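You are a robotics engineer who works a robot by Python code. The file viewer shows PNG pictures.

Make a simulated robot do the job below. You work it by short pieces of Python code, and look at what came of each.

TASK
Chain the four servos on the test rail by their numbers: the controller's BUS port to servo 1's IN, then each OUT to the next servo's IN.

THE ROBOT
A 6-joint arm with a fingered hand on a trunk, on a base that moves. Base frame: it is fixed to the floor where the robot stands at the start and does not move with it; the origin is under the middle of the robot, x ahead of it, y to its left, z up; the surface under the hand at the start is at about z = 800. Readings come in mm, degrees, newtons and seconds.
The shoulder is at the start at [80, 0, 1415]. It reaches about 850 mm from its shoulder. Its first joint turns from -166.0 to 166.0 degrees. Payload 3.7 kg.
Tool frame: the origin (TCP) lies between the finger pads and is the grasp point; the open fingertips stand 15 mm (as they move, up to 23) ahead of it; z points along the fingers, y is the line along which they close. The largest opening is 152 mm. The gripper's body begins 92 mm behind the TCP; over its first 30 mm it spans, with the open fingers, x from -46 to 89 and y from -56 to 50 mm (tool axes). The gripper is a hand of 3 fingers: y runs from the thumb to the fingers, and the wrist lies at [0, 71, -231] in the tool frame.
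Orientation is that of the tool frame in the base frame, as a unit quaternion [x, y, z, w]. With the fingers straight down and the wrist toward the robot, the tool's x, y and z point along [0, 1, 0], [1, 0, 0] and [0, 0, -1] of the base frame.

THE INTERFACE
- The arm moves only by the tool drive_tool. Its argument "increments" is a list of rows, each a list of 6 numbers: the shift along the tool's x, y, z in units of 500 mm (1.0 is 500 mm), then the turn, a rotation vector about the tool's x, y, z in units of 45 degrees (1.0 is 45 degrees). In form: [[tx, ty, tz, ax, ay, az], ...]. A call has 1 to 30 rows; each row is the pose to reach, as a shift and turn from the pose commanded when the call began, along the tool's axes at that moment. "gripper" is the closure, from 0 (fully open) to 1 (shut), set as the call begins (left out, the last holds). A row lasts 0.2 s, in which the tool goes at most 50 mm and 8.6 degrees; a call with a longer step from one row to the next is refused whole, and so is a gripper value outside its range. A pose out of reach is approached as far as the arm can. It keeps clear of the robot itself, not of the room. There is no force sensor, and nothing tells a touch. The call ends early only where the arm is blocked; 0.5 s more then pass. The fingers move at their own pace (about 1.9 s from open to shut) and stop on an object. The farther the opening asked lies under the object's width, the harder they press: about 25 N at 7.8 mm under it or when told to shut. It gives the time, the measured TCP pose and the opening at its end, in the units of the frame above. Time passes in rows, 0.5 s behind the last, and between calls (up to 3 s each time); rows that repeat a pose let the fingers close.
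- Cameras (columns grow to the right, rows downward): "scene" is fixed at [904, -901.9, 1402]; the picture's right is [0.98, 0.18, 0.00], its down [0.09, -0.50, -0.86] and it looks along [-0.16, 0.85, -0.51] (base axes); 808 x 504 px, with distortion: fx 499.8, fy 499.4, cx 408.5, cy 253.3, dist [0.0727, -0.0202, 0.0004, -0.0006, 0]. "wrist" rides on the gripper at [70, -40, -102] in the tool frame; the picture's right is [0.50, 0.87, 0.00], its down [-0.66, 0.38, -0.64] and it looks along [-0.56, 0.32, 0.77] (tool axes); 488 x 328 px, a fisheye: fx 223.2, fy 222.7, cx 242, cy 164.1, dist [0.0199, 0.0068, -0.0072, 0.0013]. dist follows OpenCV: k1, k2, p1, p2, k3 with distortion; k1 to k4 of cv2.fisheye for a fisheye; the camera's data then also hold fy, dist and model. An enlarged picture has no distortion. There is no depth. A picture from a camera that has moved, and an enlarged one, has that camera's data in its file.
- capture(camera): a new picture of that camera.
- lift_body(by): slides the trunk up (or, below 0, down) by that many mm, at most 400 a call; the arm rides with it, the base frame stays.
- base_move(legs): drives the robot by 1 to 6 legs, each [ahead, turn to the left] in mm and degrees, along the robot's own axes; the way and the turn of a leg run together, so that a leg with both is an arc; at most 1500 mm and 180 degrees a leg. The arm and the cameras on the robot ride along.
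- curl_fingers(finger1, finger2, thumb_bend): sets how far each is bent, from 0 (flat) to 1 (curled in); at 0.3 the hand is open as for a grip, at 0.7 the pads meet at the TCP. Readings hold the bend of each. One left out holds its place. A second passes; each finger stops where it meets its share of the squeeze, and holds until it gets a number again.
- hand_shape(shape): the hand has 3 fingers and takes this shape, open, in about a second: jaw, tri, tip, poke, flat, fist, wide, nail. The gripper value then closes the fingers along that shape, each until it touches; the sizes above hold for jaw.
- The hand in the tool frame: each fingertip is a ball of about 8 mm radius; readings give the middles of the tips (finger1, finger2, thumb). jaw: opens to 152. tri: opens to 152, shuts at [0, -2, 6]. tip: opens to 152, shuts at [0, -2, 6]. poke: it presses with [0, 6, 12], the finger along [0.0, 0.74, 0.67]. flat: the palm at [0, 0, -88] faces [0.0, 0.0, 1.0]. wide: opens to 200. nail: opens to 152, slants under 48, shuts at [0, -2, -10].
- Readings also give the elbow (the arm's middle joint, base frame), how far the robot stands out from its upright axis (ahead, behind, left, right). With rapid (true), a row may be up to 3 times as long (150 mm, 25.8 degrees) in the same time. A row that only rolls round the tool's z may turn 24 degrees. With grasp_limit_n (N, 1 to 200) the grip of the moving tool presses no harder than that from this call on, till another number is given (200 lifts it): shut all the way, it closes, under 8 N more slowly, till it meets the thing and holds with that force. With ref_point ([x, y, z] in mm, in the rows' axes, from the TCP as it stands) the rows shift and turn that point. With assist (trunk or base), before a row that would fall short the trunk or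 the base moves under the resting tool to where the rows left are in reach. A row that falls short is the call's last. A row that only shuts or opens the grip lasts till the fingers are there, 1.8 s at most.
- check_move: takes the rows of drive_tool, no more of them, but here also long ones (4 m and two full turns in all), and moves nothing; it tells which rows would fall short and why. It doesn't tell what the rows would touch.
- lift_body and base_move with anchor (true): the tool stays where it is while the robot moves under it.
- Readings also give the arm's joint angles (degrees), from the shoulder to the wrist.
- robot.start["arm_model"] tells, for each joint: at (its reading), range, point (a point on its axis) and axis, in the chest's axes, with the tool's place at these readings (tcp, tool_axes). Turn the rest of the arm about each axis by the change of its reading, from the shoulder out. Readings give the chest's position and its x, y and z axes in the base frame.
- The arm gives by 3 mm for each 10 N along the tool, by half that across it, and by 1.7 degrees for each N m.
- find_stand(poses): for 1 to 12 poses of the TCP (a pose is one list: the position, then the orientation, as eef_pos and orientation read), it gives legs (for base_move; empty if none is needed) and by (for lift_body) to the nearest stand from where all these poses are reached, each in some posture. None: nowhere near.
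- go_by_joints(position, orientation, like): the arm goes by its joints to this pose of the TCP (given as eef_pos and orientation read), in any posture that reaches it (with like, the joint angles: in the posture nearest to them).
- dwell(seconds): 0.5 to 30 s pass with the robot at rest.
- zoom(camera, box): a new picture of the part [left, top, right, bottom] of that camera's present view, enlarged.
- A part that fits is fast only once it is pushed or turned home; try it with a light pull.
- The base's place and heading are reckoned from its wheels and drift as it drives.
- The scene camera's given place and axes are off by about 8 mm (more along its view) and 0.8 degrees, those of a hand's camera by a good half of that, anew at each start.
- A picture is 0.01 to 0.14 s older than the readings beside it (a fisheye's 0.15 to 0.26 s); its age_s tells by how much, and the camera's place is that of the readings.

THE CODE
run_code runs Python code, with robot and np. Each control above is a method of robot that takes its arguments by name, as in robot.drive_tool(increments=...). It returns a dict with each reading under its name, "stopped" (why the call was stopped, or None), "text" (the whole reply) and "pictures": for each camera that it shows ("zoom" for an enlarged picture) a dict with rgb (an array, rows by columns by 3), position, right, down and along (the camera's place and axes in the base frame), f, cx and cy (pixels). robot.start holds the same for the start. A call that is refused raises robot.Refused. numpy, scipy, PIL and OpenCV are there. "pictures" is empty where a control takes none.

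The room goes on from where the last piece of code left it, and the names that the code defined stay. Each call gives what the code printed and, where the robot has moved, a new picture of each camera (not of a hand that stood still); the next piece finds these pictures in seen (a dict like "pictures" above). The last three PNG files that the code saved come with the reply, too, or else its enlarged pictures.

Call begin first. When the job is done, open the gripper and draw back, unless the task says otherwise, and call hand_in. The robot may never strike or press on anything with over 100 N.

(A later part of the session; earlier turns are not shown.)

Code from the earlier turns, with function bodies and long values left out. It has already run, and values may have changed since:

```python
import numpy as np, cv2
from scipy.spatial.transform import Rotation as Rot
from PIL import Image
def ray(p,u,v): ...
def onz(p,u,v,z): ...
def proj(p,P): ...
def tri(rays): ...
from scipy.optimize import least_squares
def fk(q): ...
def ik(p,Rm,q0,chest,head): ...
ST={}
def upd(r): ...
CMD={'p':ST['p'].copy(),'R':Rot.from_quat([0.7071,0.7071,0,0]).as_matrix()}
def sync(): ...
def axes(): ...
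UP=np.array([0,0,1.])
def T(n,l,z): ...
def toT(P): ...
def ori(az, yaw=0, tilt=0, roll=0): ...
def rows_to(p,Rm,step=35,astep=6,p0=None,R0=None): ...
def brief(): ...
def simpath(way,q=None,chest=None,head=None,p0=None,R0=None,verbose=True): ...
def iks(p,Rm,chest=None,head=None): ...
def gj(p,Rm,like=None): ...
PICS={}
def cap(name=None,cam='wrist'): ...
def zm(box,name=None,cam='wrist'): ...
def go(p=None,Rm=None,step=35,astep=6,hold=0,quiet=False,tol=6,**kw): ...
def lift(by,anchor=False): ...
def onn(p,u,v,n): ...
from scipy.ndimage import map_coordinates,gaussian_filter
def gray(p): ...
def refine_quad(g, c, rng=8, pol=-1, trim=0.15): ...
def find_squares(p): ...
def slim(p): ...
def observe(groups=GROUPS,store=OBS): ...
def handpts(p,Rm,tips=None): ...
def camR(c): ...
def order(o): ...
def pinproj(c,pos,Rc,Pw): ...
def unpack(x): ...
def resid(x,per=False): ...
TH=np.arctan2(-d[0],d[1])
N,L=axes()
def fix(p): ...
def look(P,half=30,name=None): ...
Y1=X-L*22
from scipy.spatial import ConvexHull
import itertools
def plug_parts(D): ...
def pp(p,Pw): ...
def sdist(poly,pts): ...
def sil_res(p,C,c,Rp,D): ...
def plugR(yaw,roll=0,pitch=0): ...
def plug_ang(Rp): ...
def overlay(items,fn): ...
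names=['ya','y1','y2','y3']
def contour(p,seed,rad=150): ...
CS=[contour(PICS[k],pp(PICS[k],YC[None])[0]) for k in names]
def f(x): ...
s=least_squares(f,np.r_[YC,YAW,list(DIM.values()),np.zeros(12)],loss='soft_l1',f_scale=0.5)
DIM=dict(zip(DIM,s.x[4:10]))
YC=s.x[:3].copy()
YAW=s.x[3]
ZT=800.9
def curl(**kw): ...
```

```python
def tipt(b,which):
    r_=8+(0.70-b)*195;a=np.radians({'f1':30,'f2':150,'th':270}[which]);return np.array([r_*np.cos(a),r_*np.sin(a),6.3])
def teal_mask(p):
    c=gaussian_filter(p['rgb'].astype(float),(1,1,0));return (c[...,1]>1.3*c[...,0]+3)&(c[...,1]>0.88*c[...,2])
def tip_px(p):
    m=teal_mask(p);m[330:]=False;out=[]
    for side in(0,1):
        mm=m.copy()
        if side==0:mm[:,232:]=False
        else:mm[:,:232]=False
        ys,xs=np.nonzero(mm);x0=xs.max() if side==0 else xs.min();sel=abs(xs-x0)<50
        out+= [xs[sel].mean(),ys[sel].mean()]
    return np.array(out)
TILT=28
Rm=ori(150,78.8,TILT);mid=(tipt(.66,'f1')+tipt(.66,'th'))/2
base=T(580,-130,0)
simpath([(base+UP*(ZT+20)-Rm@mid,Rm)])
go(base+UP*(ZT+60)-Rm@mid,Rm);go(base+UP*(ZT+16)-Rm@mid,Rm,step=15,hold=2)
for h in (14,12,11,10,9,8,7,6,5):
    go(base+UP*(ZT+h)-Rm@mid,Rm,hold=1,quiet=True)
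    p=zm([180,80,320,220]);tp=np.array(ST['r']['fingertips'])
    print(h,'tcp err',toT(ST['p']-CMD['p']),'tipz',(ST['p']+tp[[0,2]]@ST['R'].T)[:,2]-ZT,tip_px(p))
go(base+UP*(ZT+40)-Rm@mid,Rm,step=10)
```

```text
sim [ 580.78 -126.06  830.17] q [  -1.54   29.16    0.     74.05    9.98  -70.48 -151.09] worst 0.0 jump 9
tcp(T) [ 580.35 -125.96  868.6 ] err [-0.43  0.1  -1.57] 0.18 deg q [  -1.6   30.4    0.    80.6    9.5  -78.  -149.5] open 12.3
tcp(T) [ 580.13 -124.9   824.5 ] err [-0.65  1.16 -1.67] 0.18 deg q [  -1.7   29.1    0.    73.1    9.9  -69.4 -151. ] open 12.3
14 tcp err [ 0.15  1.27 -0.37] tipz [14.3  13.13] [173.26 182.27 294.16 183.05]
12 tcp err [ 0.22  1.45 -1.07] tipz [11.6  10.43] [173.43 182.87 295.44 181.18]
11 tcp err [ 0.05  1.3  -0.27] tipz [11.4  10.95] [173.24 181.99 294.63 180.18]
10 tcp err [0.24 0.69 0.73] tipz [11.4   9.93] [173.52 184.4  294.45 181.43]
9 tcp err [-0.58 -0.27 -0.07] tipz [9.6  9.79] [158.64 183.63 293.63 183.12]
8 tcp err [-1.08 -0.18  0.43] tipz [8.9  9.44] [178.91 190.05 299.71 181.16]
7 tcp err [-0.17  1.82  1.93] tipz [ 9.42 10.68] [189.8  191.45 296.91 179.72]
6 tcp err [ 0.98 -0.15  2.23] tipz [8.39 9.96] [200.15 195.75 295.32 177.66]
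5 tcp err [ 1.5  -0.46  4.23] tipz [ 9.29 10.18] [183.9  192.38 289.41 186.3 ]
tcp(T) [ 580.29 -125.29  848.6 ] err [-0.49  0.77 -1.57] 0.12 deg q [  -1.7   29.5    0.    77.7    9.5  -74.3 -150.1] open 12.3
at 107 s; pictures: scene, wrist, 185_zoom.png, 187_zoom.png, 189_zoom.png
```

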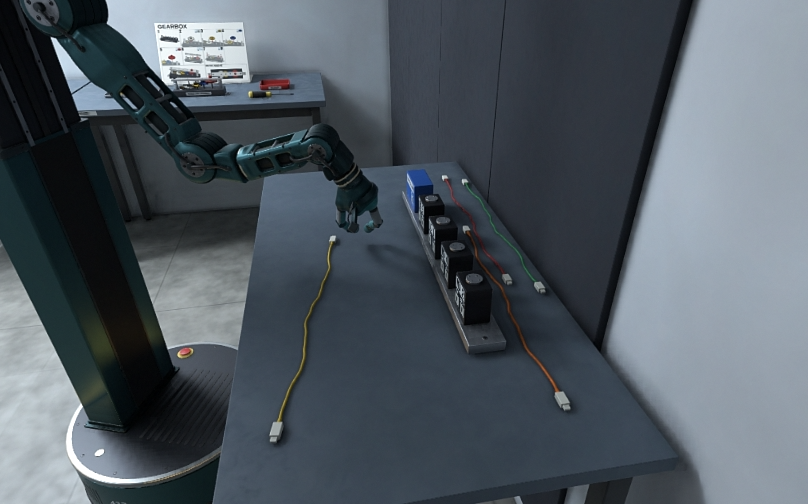

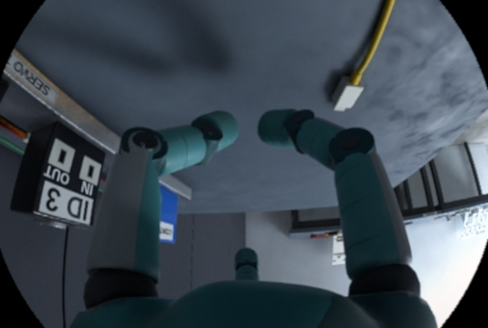

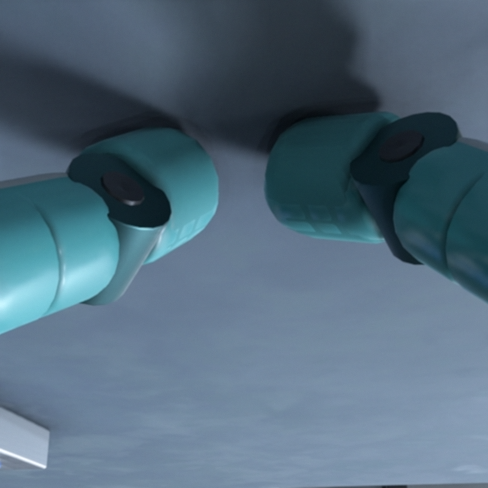

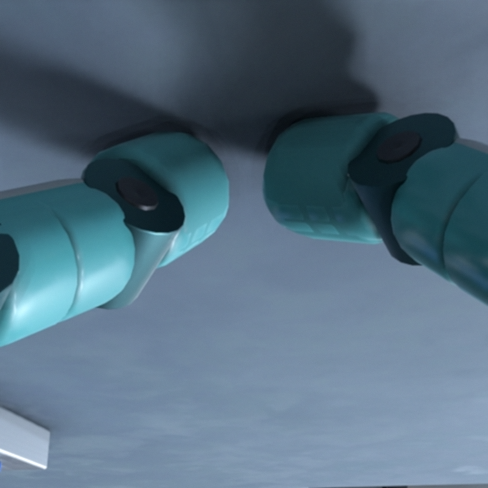

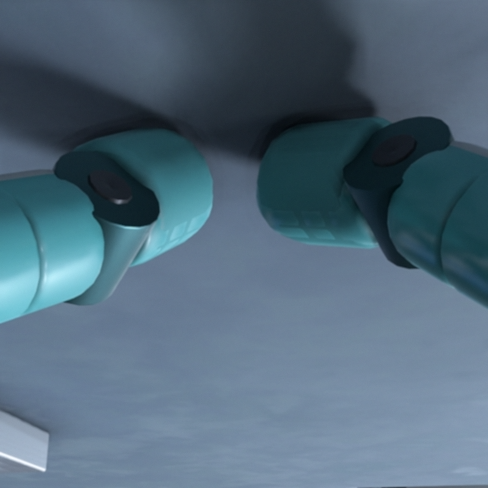

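```python
def fit_plug(p,c0,R0,C=None,free='all',prior=None,rad=None):
    # returns centre, rotation. free: 'table' -> x,y,yaw only ; 'all' -> 6 dof
    if C is None:
        dist=np.linalg.norm(c0-p['position'])
        C=contour(p,pp(p,c0[None])[0],rad or 22*p['f']/dist)
    mmpx=np.linalg.norm(c0-p['position'])/p['f']
    # coarse centring
    B,Nn=plug_parts(DIM)
    def mk(x): return c0+x[:3],Rot.from_rotvec(np.radians(x[3:])).as_matrix()@R0
    w=np.array(prior if prior is not None else ([30,30,0.3,1,1,60] if free=='table' else [10,10,10,20,20,20]),float)
    def f(x):
        c,Rp=mk(x);return np.r_[sil_res(p,C,c,Rp,DIM)*mmpx/0.15,x/w*3]
    s=least_squares(f,np.zeros(6),loss='soft_l1',f_scale=5)
    s=least_squares(f,s.x,loss='cauchy',f_scale=1.0)
    c,Rp=mk(s.x);e=np.abs(s.fun[:-6])*0.15
    return c,Rp,dict(med=round(float(np.median(e)),3),inl=round(float((e<0.3).mean()),2),n=len(C),C=C)
def tips_w(p):
    return p['tcp']+np.array(ST['r']['fingertips'])@p['Rt'].T
def draw(p,c,Rp,info,fn='ov.png',extra=()):
    q=dict(p);im=np.ascontiguousarray(p['rgb'].copy())
    for t in tips_w(p)[[0,2]]:
        uv=pp(p,t[None])[0];rr=8*p['f']/((t-p['position'])@p['along']);cv2.circle(im,(int(uv[0]),int(uv[1])),int(rr),(255,255,0),1,cv2.LINE_AA)
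    for e in extra:
        uv=pp(p,np.array(e)[None])[0];cv2.drawMarker(im,(int(round(uv[0])),int(round(uv[1]))),(255,0,255),cv2.MARKER_CROSS,12,1)
    q['rgb']=im;overlay([(q,info['C'] if info else None,c,Rp)],fn)
DIM=dict(Lb=24,W=14,H=10,Ln=7.8,Wn=8.8,Hn=4.6)
curl(finger1=0.635,thumb_bend=0.635)
Rm=ori(150,YAW,TILT);mid=(tipt(.635,'f1')+tipt(.635,'th'))/2
go(YC+UP*35-Rm@mid,Rm,hold=2)
go(YC+UP*24-Rm@mid,Rm,hold=2)
p=look(YC,40);c,Rp,info=fit_plug(p,YC,plugR(YAW),free='table');print(toT(c),plug_ang(Rp),info['med'],info['inl'],info['n'])
draw(p,c,Rp,info)
```

```text
tips [[18.8, 11.4, 6.2], [-96.9, 56.6, -11.1], [-0.1, -21.6, 6.1]] [0.63, 0.06, 0.63]
tcp(T) [ 510.79 -105.69  850.3 ] err [-0.09  1.44 -0.99] 0.05 deg q [  -0.8   17.4    0.    98.1    9.8  -82.6 -149.5] open 22.4
tcp(T) [ 510.61 -106.16  838.3 ] err [-0.28  0.98 -1.99] 0.05 deg q [  -0.8   16.9    0.    96.1    9.9  -80.2 -150. ] open 22.4
[ 511.2  -113.48  805.97] [78.84  0.09 -0.74] 0.022 0.93 171
at 110 s; pictures: scene, wrist, ov.png
```

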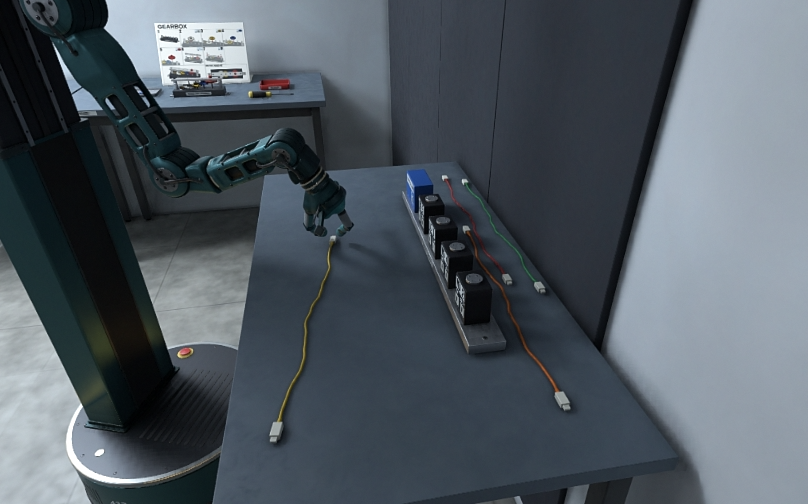

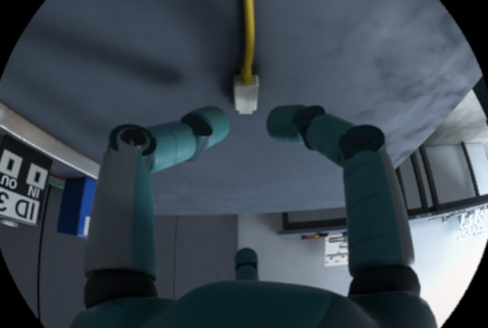

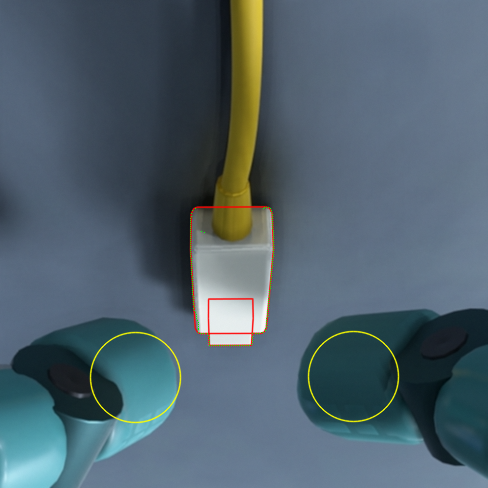

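```python
CMD['p']=CMD['p']+T(-0.2,1.1,-1.2)
YC=c.copy();YC[2]=ZT+5;YAW=plug_ang(Rp)[0]
def fs(yaw):
    f=np.cos(np.radians(yaw))*N+np.sin(np.radians(yaw))*L;return f,np.cross(UP,f)
def mosaic(ps,fn='m.png',cols=3):
    ims=[p['rgb'] if isinstance(p,dict) else p for p in ps];h=max(i.shape[0] for i in ims);w=max(i.shape[1] for i in ims)
    ims=[np.pad(i,((0,h-i.shape[0]),(0,w-i.shape[1]),(0,0))) for i in ims]
    cols=min(cols,len(ims))
    while len(ims)%cols:ims.append(np.zeros_like(ims[0]))
    Image.fromarray(np.vstack([np.hstack(ims[i:i+cols]) for i in range(0,len(ims),cols)])).save(fn)
f_,s_=fs(YAW);Rm=ori(150,YAW,TILT)
piv=YC+7*s_+1*f_;piv[2]=ZT
tb=np.array([18.3,10.7,6.2])
def Bgo(x,z,**k): go(piv+s_*x+UP*z-Rm@tb,Rm,quiet=True,**k)
ps=[]
Bgo(-2,27,hold=1)
for x,z in [(-2,21),(-2,18.3),(1.6,19),(5.8,19.1)]:
    Bgo(x,z,step=1.5,hold=1);ps.append(zm([190,70,310,190]));print(x,z,toT(ST['p']-CMD['p']),ST['r']['fingertips'][0])
mosaic(ps,cols=4)
```

```text
-2 21 [ 0.17  0.41 -0.4 ] [18.8, 11.4, 6.2]
-2 18.3 [-0.66  0.21  1.2 ] [18.0, 10.5, 6.4]
1.6 19 [-1.23  0.3   0.9 ] [16.9, 10.2, 7.4]
5.8 19.1 [-0.34  0.03 -0.4 ] [18.7, 10.9, 6.1]
at 115 s; pictures: scene, wrist, m.png
```

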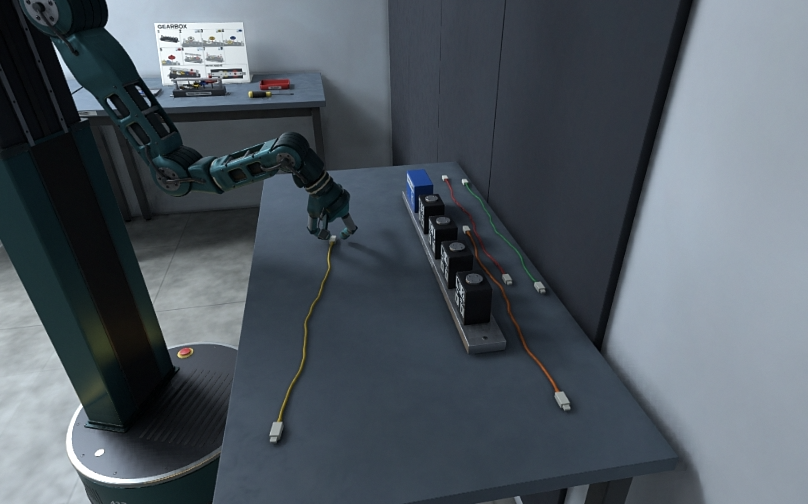

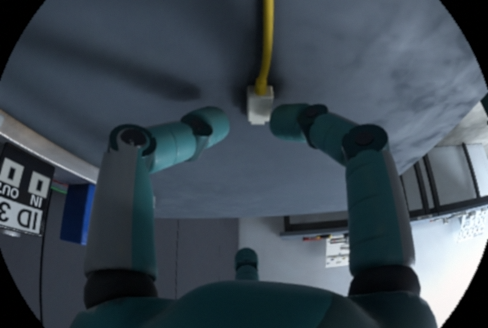

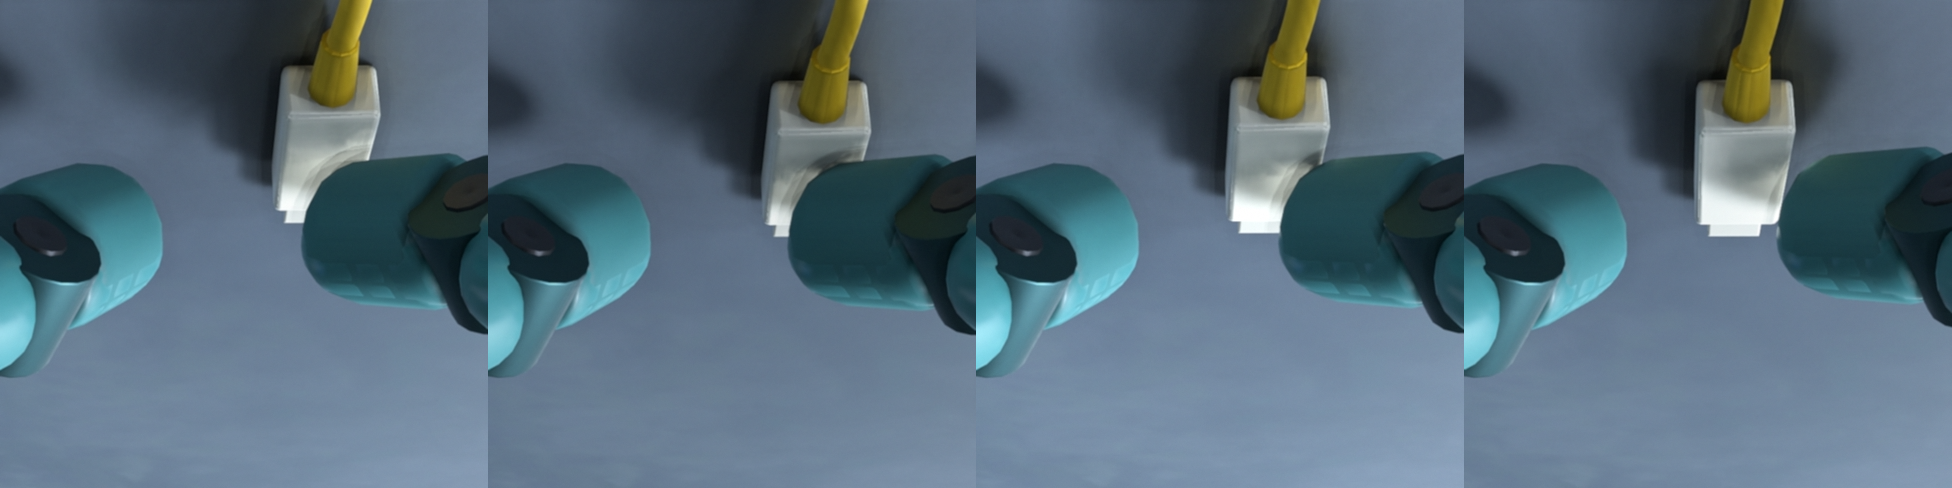

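```python
Bgo(5.8,26,step=4);Bgo(-3,26,step=5,hold=1);Bgo(-3,21,step=2)
ps=[]
for x,z in [(-3,18.5),(-3,17),(-1.5,17),(0,17.2),(1.5,17.3),(3,17.4),(4.5,17.4),(6,17.4)]:
    Bgo(x,z,step=1.5,hold=1);ps.append(zm([210,70,310,170]));print(x,z,toT(ST['p']-CMD['p']),ST['r']['fingertips'][0])
mosaic(ps,cols=4)
```

```text
-3 18.5 [0.46 0.53 2.5 ] [18.7, 10.9, 6.1]
-3 17 [0.01 0.49 3.7 ] [18.5, 10.6, 5.8]
-1.5 17 [-0.39  0.09  3.  ] [19.8, 10.5, 5.7]
0 17.2 [ 1.24 -0.59  1.4 ] [21.6, 13.0, 5.0]
1.5 17.3 [-0.38  0.8   0.8 ] [22.4, 11.7, 3.0]
3 17.4 [0.18 0.66 0.6 ] [23.9, 13.3, 5.0]
4.5 17.4 [ 0.94 -0.86  0.6 ] [24.3, 13.9, 6.0]
6 17.4 [ 0.41  0.84 -0.2 ] [19.2, 10.8, 6.3]
at 126 s; pictures: scene, wrist, m.png
```

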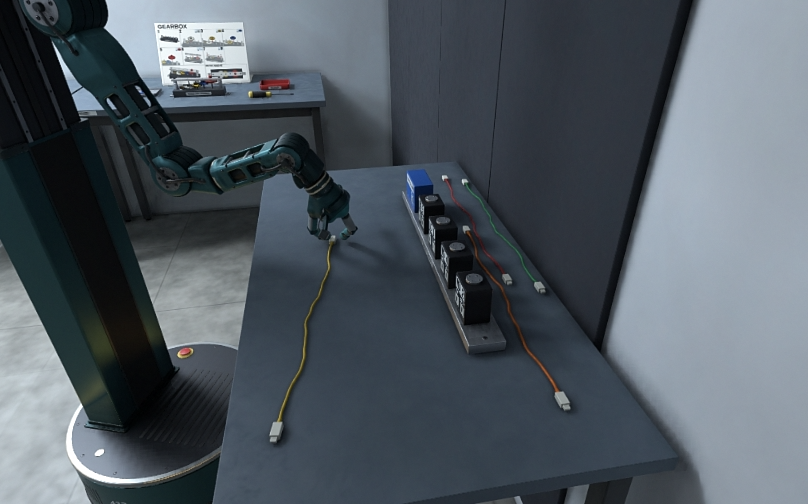

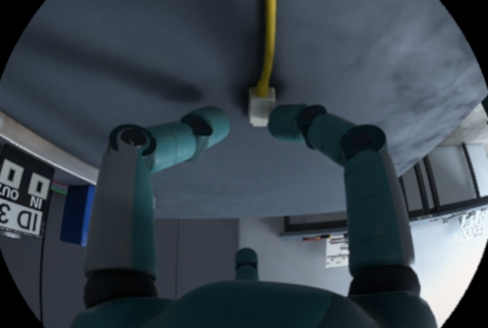

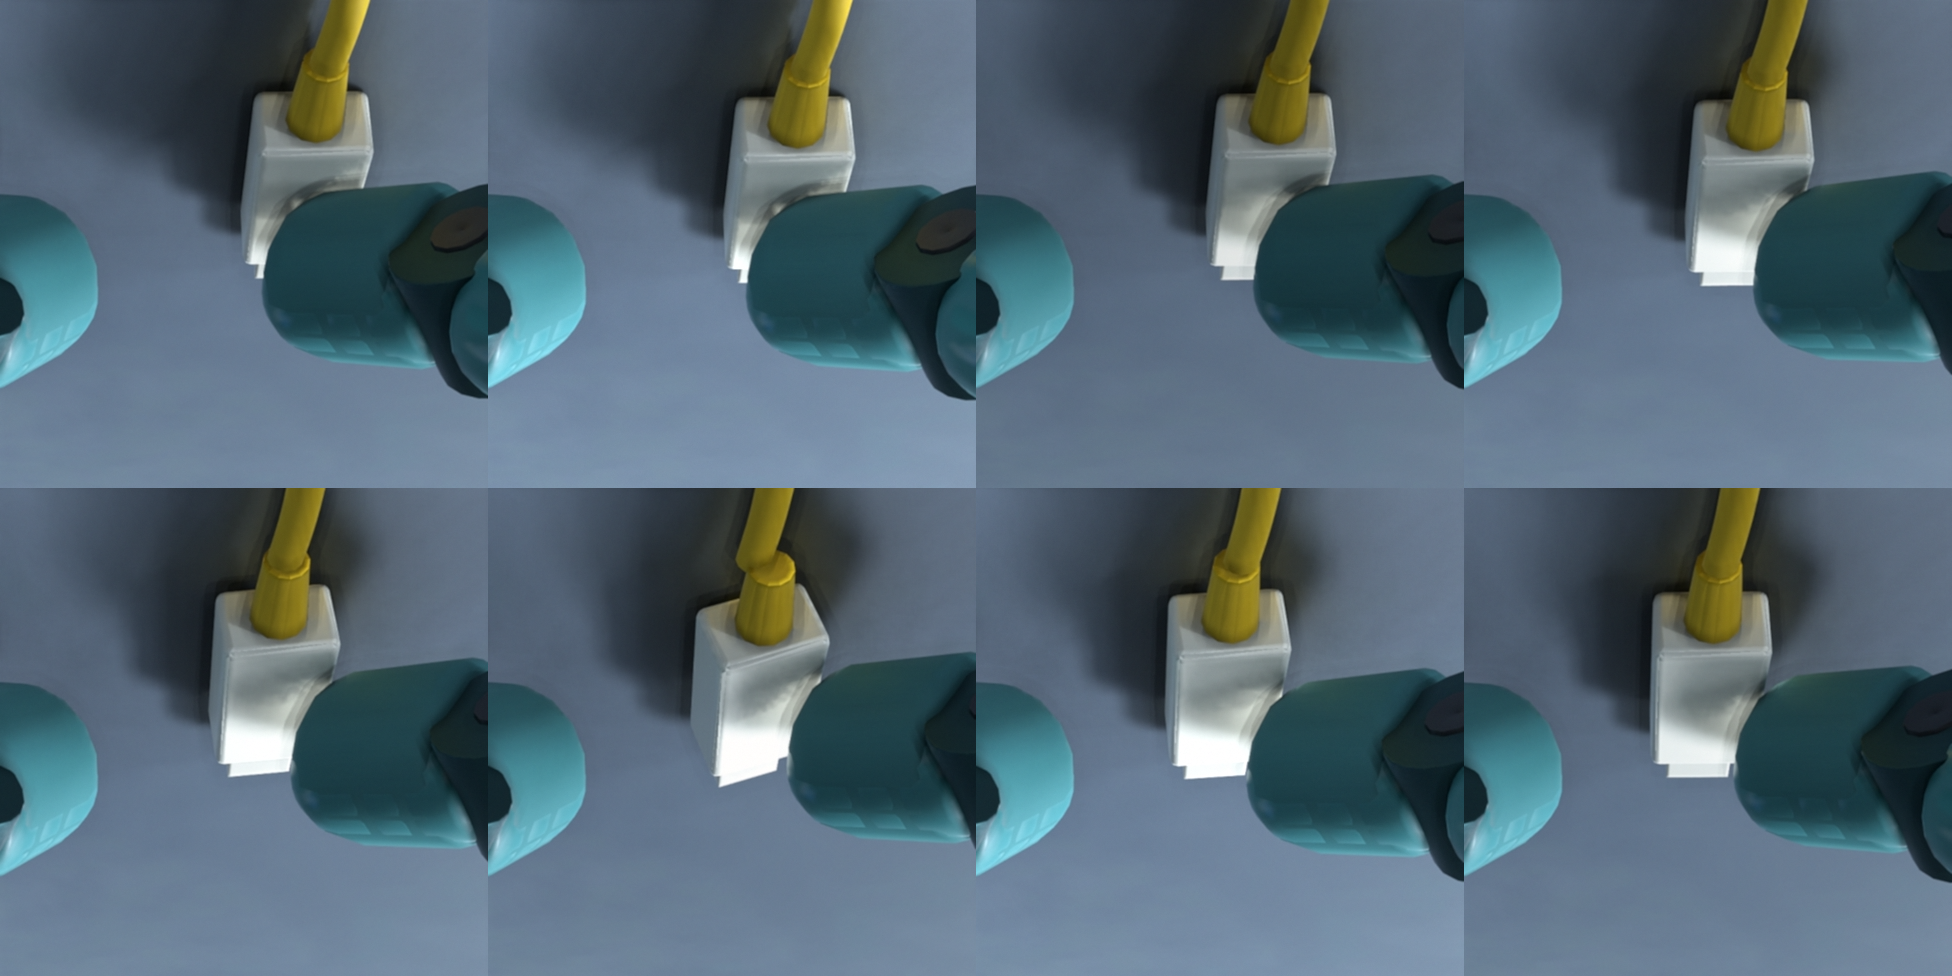

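```python
a=zm([305,215,365,255],cam='scene')
Bgo(6,40,step=5)
b=zm([300,200,370,246],cam='scene')
mosaic([a,b],cols=2)
```

```text
at 128 s; pictures: scene, wrist, m.png
```

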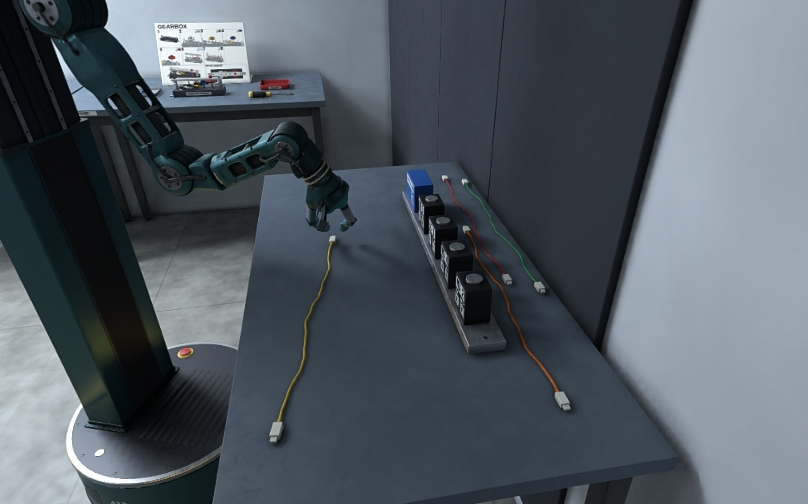

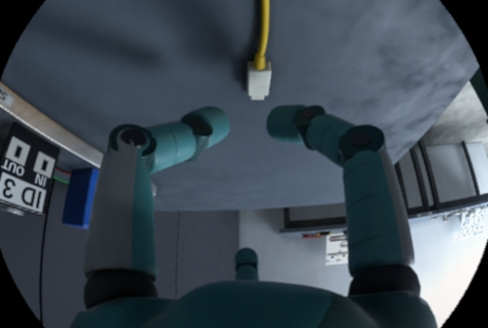

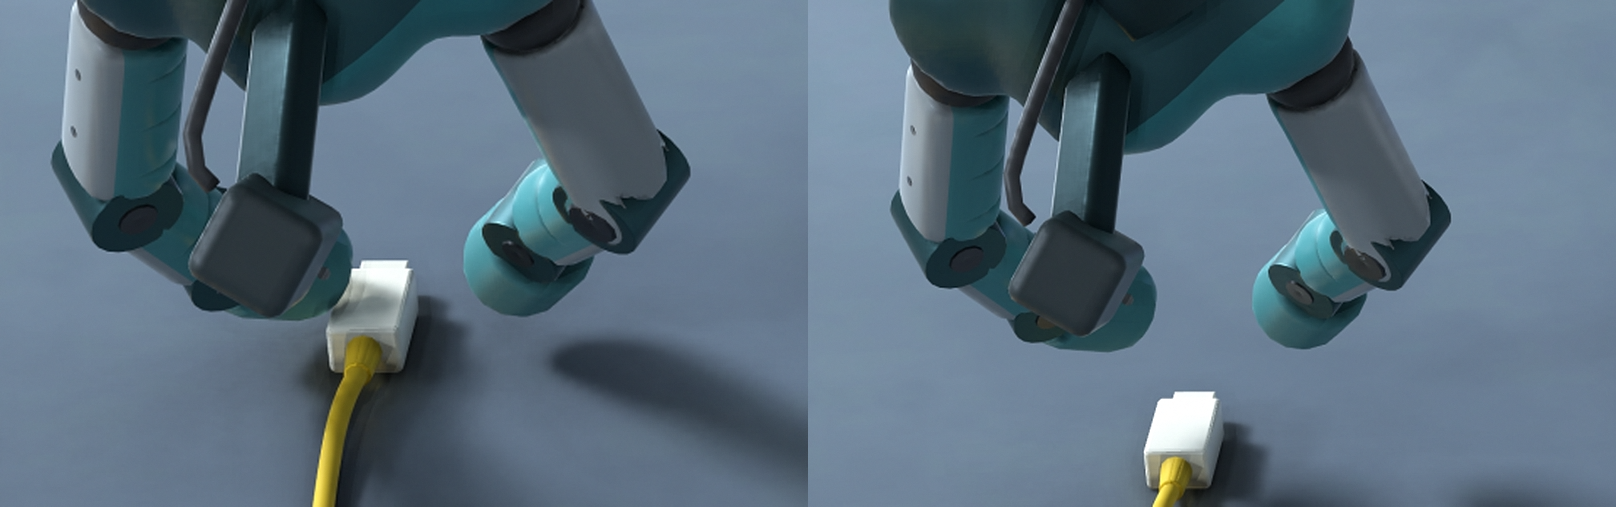

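```python
Bgo(6,70,step=15)
p=look(YC,35);c,Rp,info=fit_plug(p,YC,plugR(YAW),free='table');print(toT(c),plug_ang(Rp),info['med'],info['inl'],info['n'])
YC=c.copy();YC[2]=ZT+5;YAW=plug_ang(Rp)[0]
curl(finger1=0.1,finger2=0.1,thumb_bend=0.25);curl(thumb_bend=0.25)
tb=np.array(ST['r']['fingertips'][2]);tb[0]=0
f_,s_=fs(YAW);Rm=ori(270,YAW-90,-10);dd=-s_
piv=YC+7*dd;piv[2]=ZT
def Bgo(x,z,**k): go(piv+dd*x+UP*z-Rm@tb,Rm,quiet=True,**k)
simpath([(piv+UP*60-Rm@tb,Rm),(piv+UP*17-Rm@tb,Rm)]);print(handpts(piv+UP*17-Rm@tb,Rm))
Bgo(-3,70);Bgo(-3,28,step=15,hold=2);brief()
p=look(YC,35);c,Rp,info=fit_plug(p,YC,plugR(YAW),free='table');print(toT(c),plug_ang(Rp),info['med'],info['inl'],info['n'])
draw(p,c,Rp,info);zm([305,210,365,250],cam='scene')
```

```text
[ 510.13 -113.07  806.8 ] [79.33 -0.02 -0.43] 0.034 0.98 216
tips [[69.2, 39.9, 6.2], [-92.7, 53.9, -6.6], [-0.3, -78.3, 5.9]] [0.33, 0.1, 0.33]
tips [[92.9, 53.9, -6.9], [-92.7, 53.9, -6.6], [0.9, -90.0, 4.1]] [0.1, 0.1, 0.06]
  sim [430.61 -98.09 880.57] q [ -13.61   12.23    0.    117.19   -4.32  -99.21 -172.  ] worst 29.1 jump 6
  sim [430.61 -98.09 837.57] q [ -14.39    8.84    0.    111.43   -5.59  -90.05 -172.  ] worst 27.7 jump 5
[[ 362.43 -179.78  853.72]
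 [ 396.74    2.62  853.43]
 [ 516.85 -115.25  817.9 ]
 [ 473.77 -177.45  931.07]
 [ 446.31 -101.05  928.17]]
tcp(T) [448.58 -97.74 889.8 ] err [20.91 -0.21 -0.77] 9.75 deg q [  -8.4   15.6    0.   114.5    2.4  -99.5 -172.4] open 156.8
time_s: 132.3
eef_pos: [452.7, 76.4, 889.8]
orientation: [0.726, -0.68, -0.094, 0.028]
opening: 156.8
shape: fingers
bend: [0.1, 0.1, 0.05]
fingertips: [[92.9, 53.9, -6.9], [-92.7, 53.9, -6.6], [0.9, -90.0, 4.1]]
joint angles: [-8.4, 15.6, 0.0, 114.5, 2.4, -99.5, -172.4]
elbow: [202.4, 16.4, 984.6]
out of reach, approached as far as the arm can: row 6 (row 6: joint 6 at its end (1 is at the shoulder); short by 8.0 mm and 4.0 degrees)
joints allow a turn about the tool's z of: [50.0, 0.0]
trunk travel left (down, up): [-665.0, 175.0]
robot x, y, heading: [2.6, 2.1, -0.0]
stands out: [555.0, 268.0, 304.0, 304.0]
chest position: [0.3, -0.0, 1304.9]
chest axes: [[1.0, 0.0, 0.0002], [0.0, 1.0, -0.0001], [-0.0002, 0.0001, 1.0]]
Traceback (most recent call last):
  File "code26", line 11, in <module>
    Bgo(-3,70);Bgo(-3,28,step=15,hold=2);brief()
    ~~~^^^^^^^
  File "code26", line 9, in Bgo
    def Bgo(x,z,**k): go(piv+dd*x+UP*z-Rm@tb,Rm,quiet=True,**k)
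                      ~~^^^^^^^^^^^^^^^^^^^^^^^^^^^^^^^^^^^^^^^
  File "code10", line 13, in go
    brief();print(r['text']);sync();raise RuntimeError('stopped or short')
                                    ^^^^^^^^^^^^^^^^^^^^^^^^^^^^^^^^^^^^^^
RuntimeError: stopped or short
at 132 s; pictures: scene, wrist, 234_zoom.png
```

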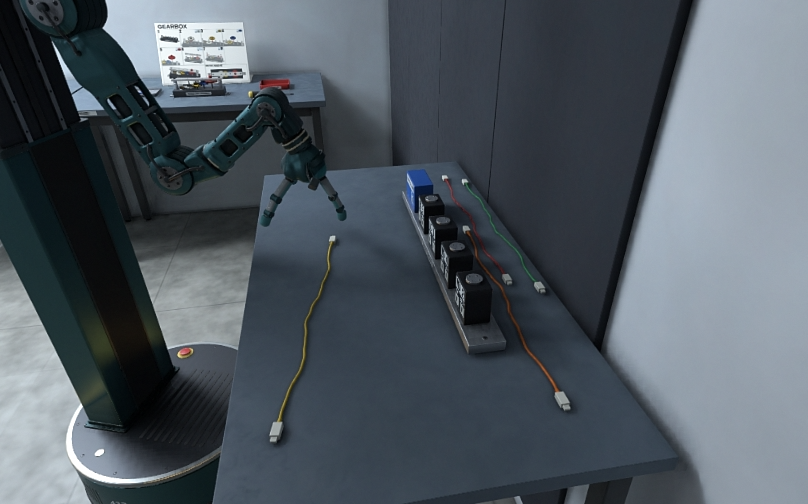

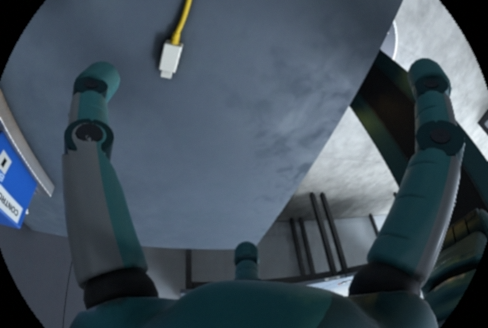

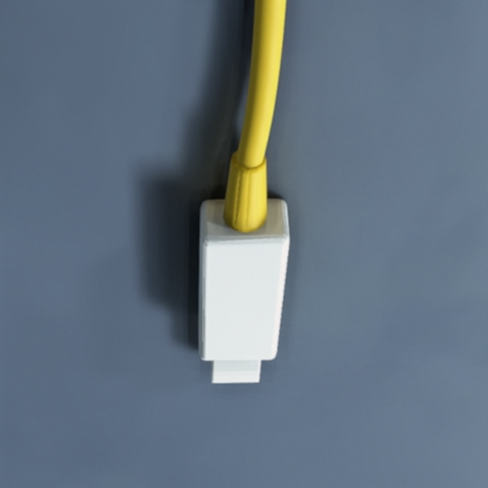

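```python
def simerr(p,Rm):
    q=ST['q'];worst=0
    for e in rows_to(p,Rm,40,8):
        e=np.array(e);q,er=ik(CMD['p']+CMD['R']@e[:3]*500,CMD['R']@Rot.from_rotvec(np.radians(e[3:]*45)).as_matrix(),q,ST['chest'],ST['head']);worst=max(worst,er)
    return worst,q
_go=go
def go(p=None,Rm=None,**k):
    p=CMD['p'] if p is None else np.array(p,float);Rm=CMD['R'] if Rm is None else Rm
    if np.linalg.norm(p-CMD['p'])>12 or Rot.from_matrix(Rm.T@CMD['R']).magnitude()>0.03:
        w,q=simerr(p,Rm)
        if w>1: raise RuntimeError('not reachable in sim %.1f %s'%(w,q))
    return _go(p,Rm,**k)
def rebias(n=1):
    CMD['p']=ST['p'].copy()
Rm=ori(270,YAW-120,-10)
Bgo(-3,70,hold=2);brief();Bgo(-3,40,step=15,hold=2);brief();Bgo(-3,28,step=15,hold=2);brief()
p=look(YC,35);c,Rp,info=fit_plug(p,YC,plugR(YAW),free='table');print(toT(c),plug_ang(Rp),info['med'],info['inl'],info['n'])
draw(p,c,Rp,info);zm([305,210,365,250],cam='scene')
```

```text
tcp(T) [448.31 -56.26 888.9 ] err [ 0.93  0.26 -1.67] 0.17 deg q [ -20.7   16.3    0.   113.7  -19.3 -105.4 -149.7] open 156.8
tcp(T) [447.59 -57.26 859.8 ] err [ 0.21 -0.74 -0.77] 0.26 deg q [ -20.5   13.9    0.   110.   -18.7  -99.5 -147.8] open 156.8
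tcp(T) [447.72 -56.67 847.3 ] err [ 0.34 -0.15 -1.27] 0.18 deg q [ -20.6   13.     0.   108.6  -18.6  -97.3 -147. ] open 156.8
[ 510.36 -111.2   805.9 ] [79.07  0.17 -0.54] 0.029 0.99 165
at 135 s; pictures: scene, wrist, ov.png
```

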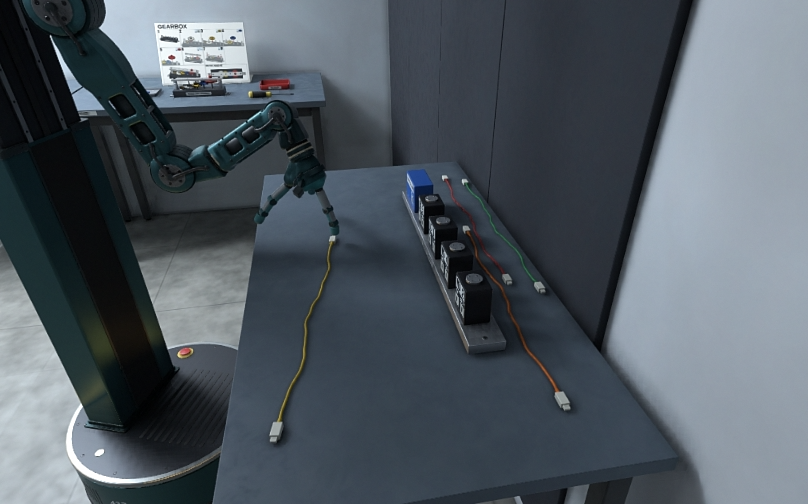

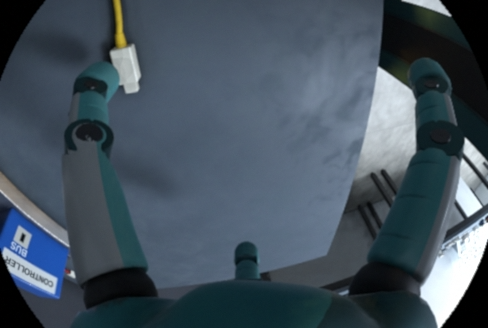

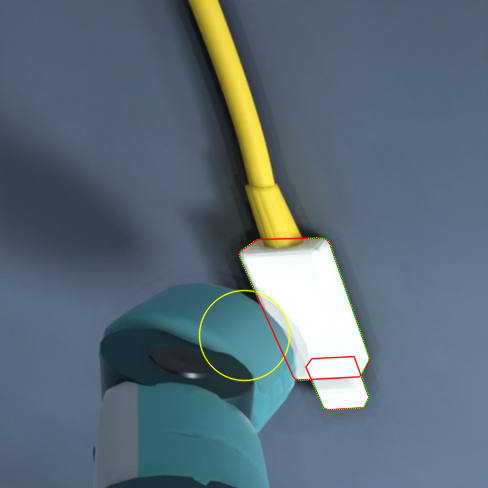

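```python
YC=c.copy();YC[2]=ZT+5;YAW=plug_ang(Rp)[0];piv=YC+7*dd;piv[2]=ZT
Bgo(-3,50,step=15)
upd(robot.hand_shape(shape='jaw'));upd(robot.dwell(seconds=1));curl(finger1=0.15,finger2=0.15)
tb=np.array([0,-84,6.2])
Bgo(-3,28,step=15,hold=2);brief()
CMD['p']=CMD['p']+T(0.4,-0.2,-1.1)
Bgo(-3,23,step=3,hold=1)
ps=[]
for x,z in [(-3,20),(-3,18.5),(-3,17),(0,17.4),(3,17.8),(6,17.8),(9,17.6),(12,17)]:
    Bgo(x,z,step=1.5,hold=1);ps.append(zm([70,25,170,125]));print(x,z,toT(ST['p']-CMD['p']),ST['r']['fingertips'][2])
mosaic(ps,cols=4);zm([305,210,365,250],cam='scene')
```

```text
tips [[88.1, 50.8, -3.2], [-87.6, 51.2, -3.5], [0.2, -83.6, 6.5]] [0.15, 0.16, 0.3]
tcp(T) [453.62 -59.14 848.2 ] err [ 1.25 -0.41 -1.39] 0.26 deg q [ -20.1   13.8    0.   107.4  -18.4  -96.9 -147.3] open 146.6
-3 20 [ 0.45 -1.06  0.81] [0.2, -83.6, 6.5]
-3 18.5 [-0.96 -0.28  0.11] [0.2, -83.6, 6.5]
-3 17 [-0.03 -0.11  1.61] [0.2, -83.6, 6.5]
0 17.4 [ 0.81 -0.32  0.31] [0.2, -83.6, 6.5]
3 17.8 [ 0.85 -1.18  1.21] [0.2, -83.6, 6.5]
6 17.8 [ 0.3  -0.29  0.51] [0.2, -83.6, 6.5]
9 17.6 [ 0.97 -0.11  1.91] [0.2, -83.6, 6.5]
12 17 [-0.21 -0.27  0.61] [0.2, -83.6, 6.5]
at 147 s; pictures: scene, wrist, m.png
```

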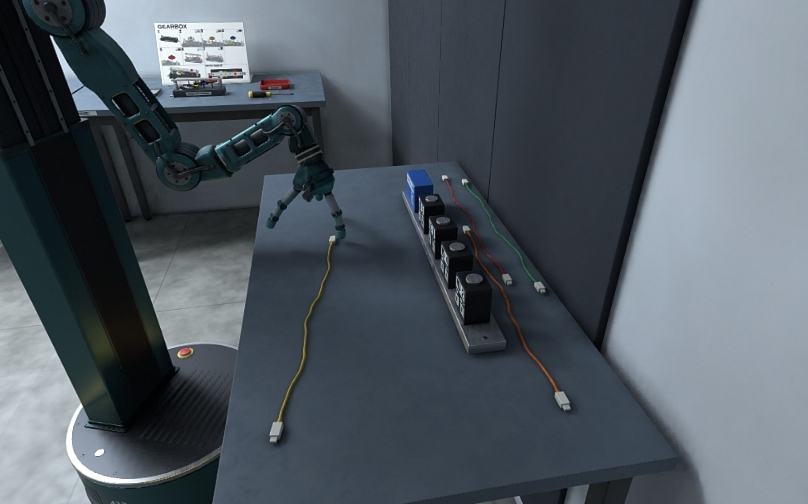

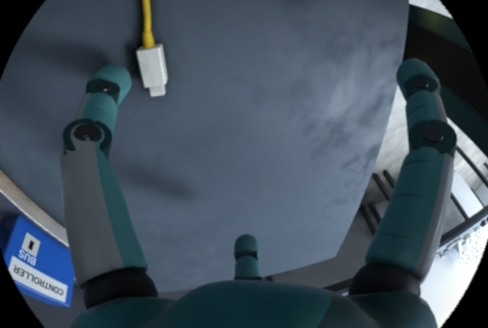

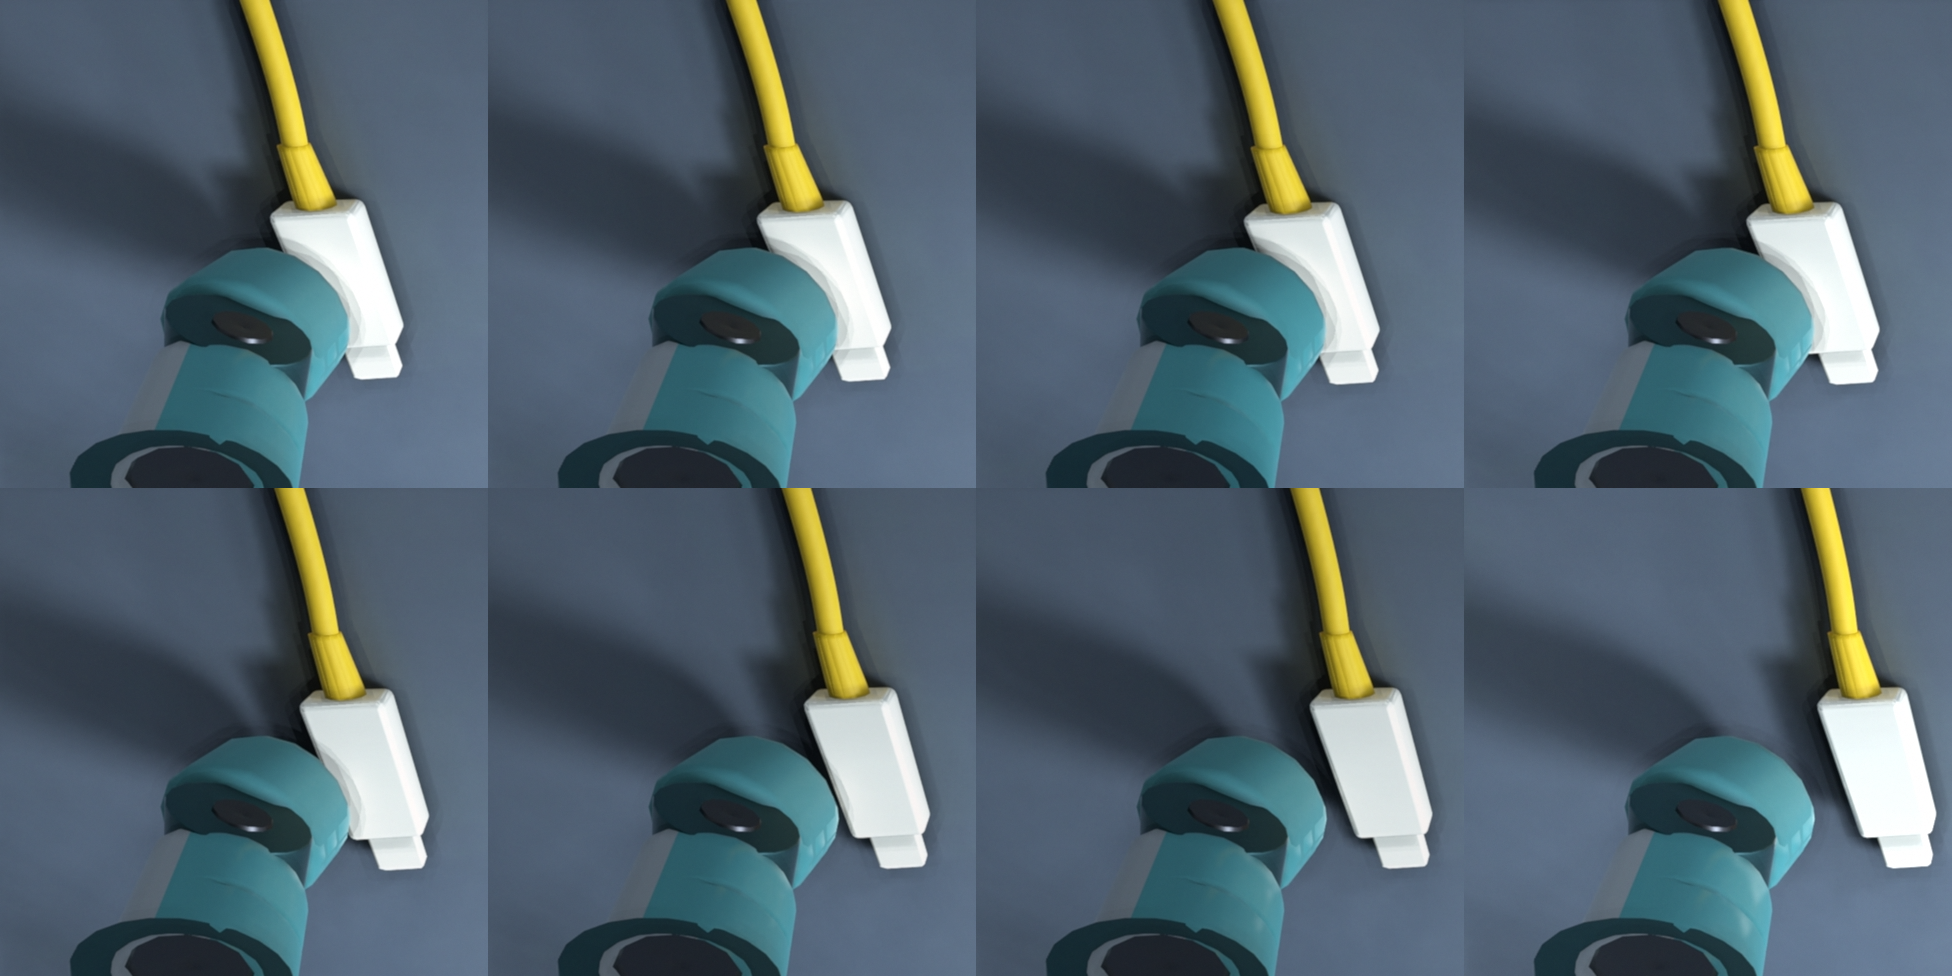

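```python
Bgo(12,22,step=3);Bgo(-3,22,step=5,hold=1)
ps=[]
for x,z in [(-3,17),(-3,16),(-3,15),(-3,14.2)]:
    Bgo(x,z,step=1.5,hold=1);ps.append(zm([70,25,170,125]));print(x,z,toT(ST['p']-CMD['p']),ST['r']['fingertips'][2])
mosaic(ps,cols=4)
```

```text
-3 17 [ 0.57 -0.24  1.81] [0.2, -83.6, 6.5]
-3 16 [ 0.73 -0.09  1.11] [0.2, -83.6, 6.5]
-3 15 [1.7  0.17 1.11] [0.2, -83.6, 6.5]
-3 14.2 [1.7  0.17 1.51] [0.2, -83.6, 6.5]
at 152 s; pictures: scene, wrist, m.png
```

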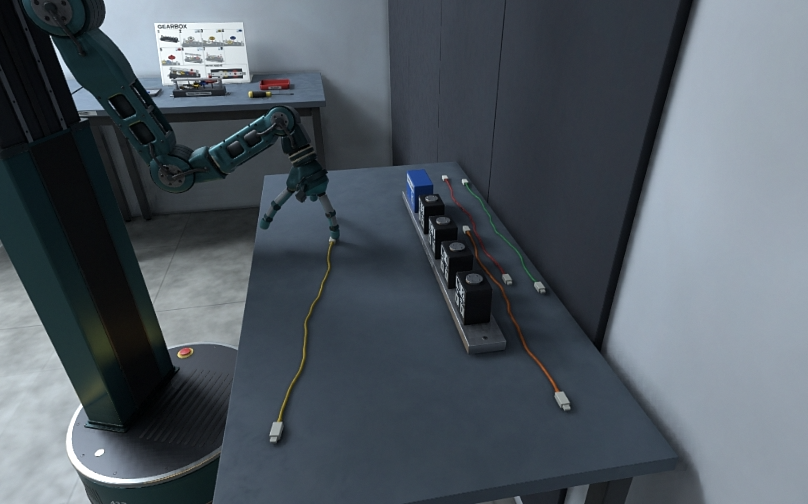

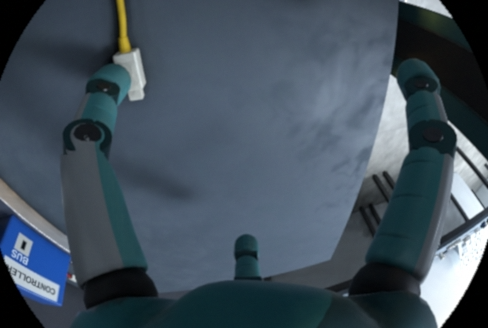

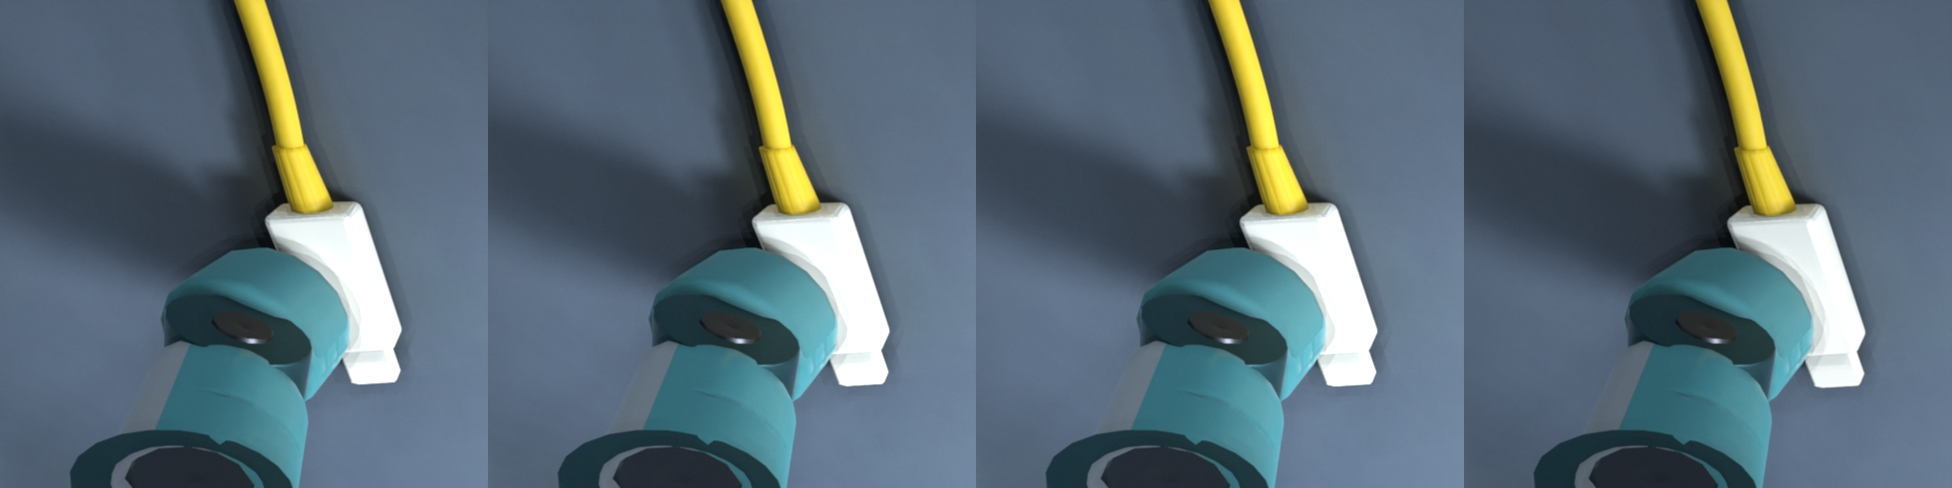

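```python
ps=[]
for x,z in [(-3,13.4),(-3,12.6),(-3,11.8)]:
    Bgo(x,z,step=1.5,hold=1);ps.append(zm([70,25,170,125]));print(x,z,toT(ST['p']-CMD['p']),ST['r']['fingertips'][2])
    c,Rp,info=fit_plug(fix(ps[-1]),YC,plugR(YAW),free='table');p=fix(ps[-1]);print('   plug in tool',(c-p['tcp'])@p['Rt'],pp(p,c[None]))
ps.append(zm([315,220,355,250],cam='scene'))
mosaic(ps,cols=4)
```

```text
-3 13.4 [0.83 0.95 1.31] [0.2, -83.6, 6.5]
   plug in tool [  3.9  -83.17  16.73] [[338.72 283.35]]
-3 12.6 [0.74 0.99 1.61] [0.2, -83.6, 6.5]
   plug in tool [  5.7  -82.23  17.95] [[338.63 284.05]]
-3 11.8 [0.62 0.71 1.51] [0.2, -83.6, 6.5]
   plug in tool [  5.36 -82.05  17.15] [[338.42 284.11]]
at 153 s; pictures: scene, wrist
```

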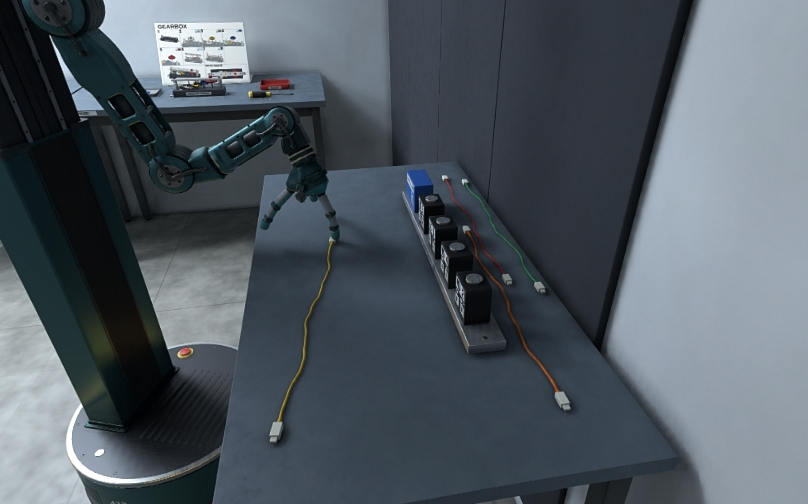

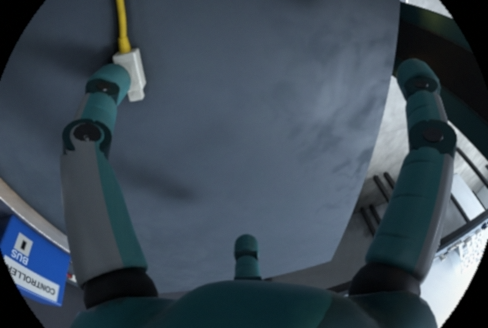

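```python
def tipinfo(i=2):
    t=ST['p']+ST['R']@np.array(ST['r']['fingertips'][i])
    return 'tip x %.1f z %.1f rot err %s'%((t-piv)@dd,t[2]-ZT,toT(np.degrees(Rot.from_matrix(ST['R']@CMD['R'].T).as_rotvec())))
print(tipinfo())
ps=[]
for x,z in [(-3,14.5),(-1,14.5),(1,14.7),(3,14.9),(5,15),(7,15),(9,15),(11,14.6)]:
    Bgo(x,z,step=1.5,hold=1);ps.append(zm([70,25,170,125]));print(x,z,tipinfo(),ST['r']['fingertips'][2])
mosaic(ps,cols=4)
```

```text
tip x -2.9 z 13.7 rot err [-0.24 -0.38  0.  ]
-3 14.5 tip x -3.0 z 15.5 rot err [-0.27 -0.27  0.01] [0.2, -83.6, 6.5]
-1 14.5 tip x -0.5 z 16.3 rot err [-0.21 -0.02  0.02] [0.2, -83.6, 6.5]
1 14.7 tip x 1.7 z 15.5 rot err [-0.21 -0.02  0.02] [0.2, -83.6, 6.5]
3 14.9 tip x 2.3 z 15.9 rot err [-0.1   0.    0.01] [0.2, -83.6, 6.5]
5 15 tip x 5.5 z 14.9 rot err [-0.1   0.    0.01] [0.2, -83.6, 6.5]
7 15 tip x 6.7 z 15.0 rot err [-0.02  0.14  0.02] [0.2, -83.6, 6.5]
9 15 tip x 8.1 z 14.2 rot err [0.06 0.28 0.02] [0.2, -83.6, 6.5]
11 14.6 tip x 11.7 z 15.3 rot err [0.06 0.28 0.02] [0.2, -83.6, 6.5]
at 160 s; pictures: scene, wrist, m.png
```

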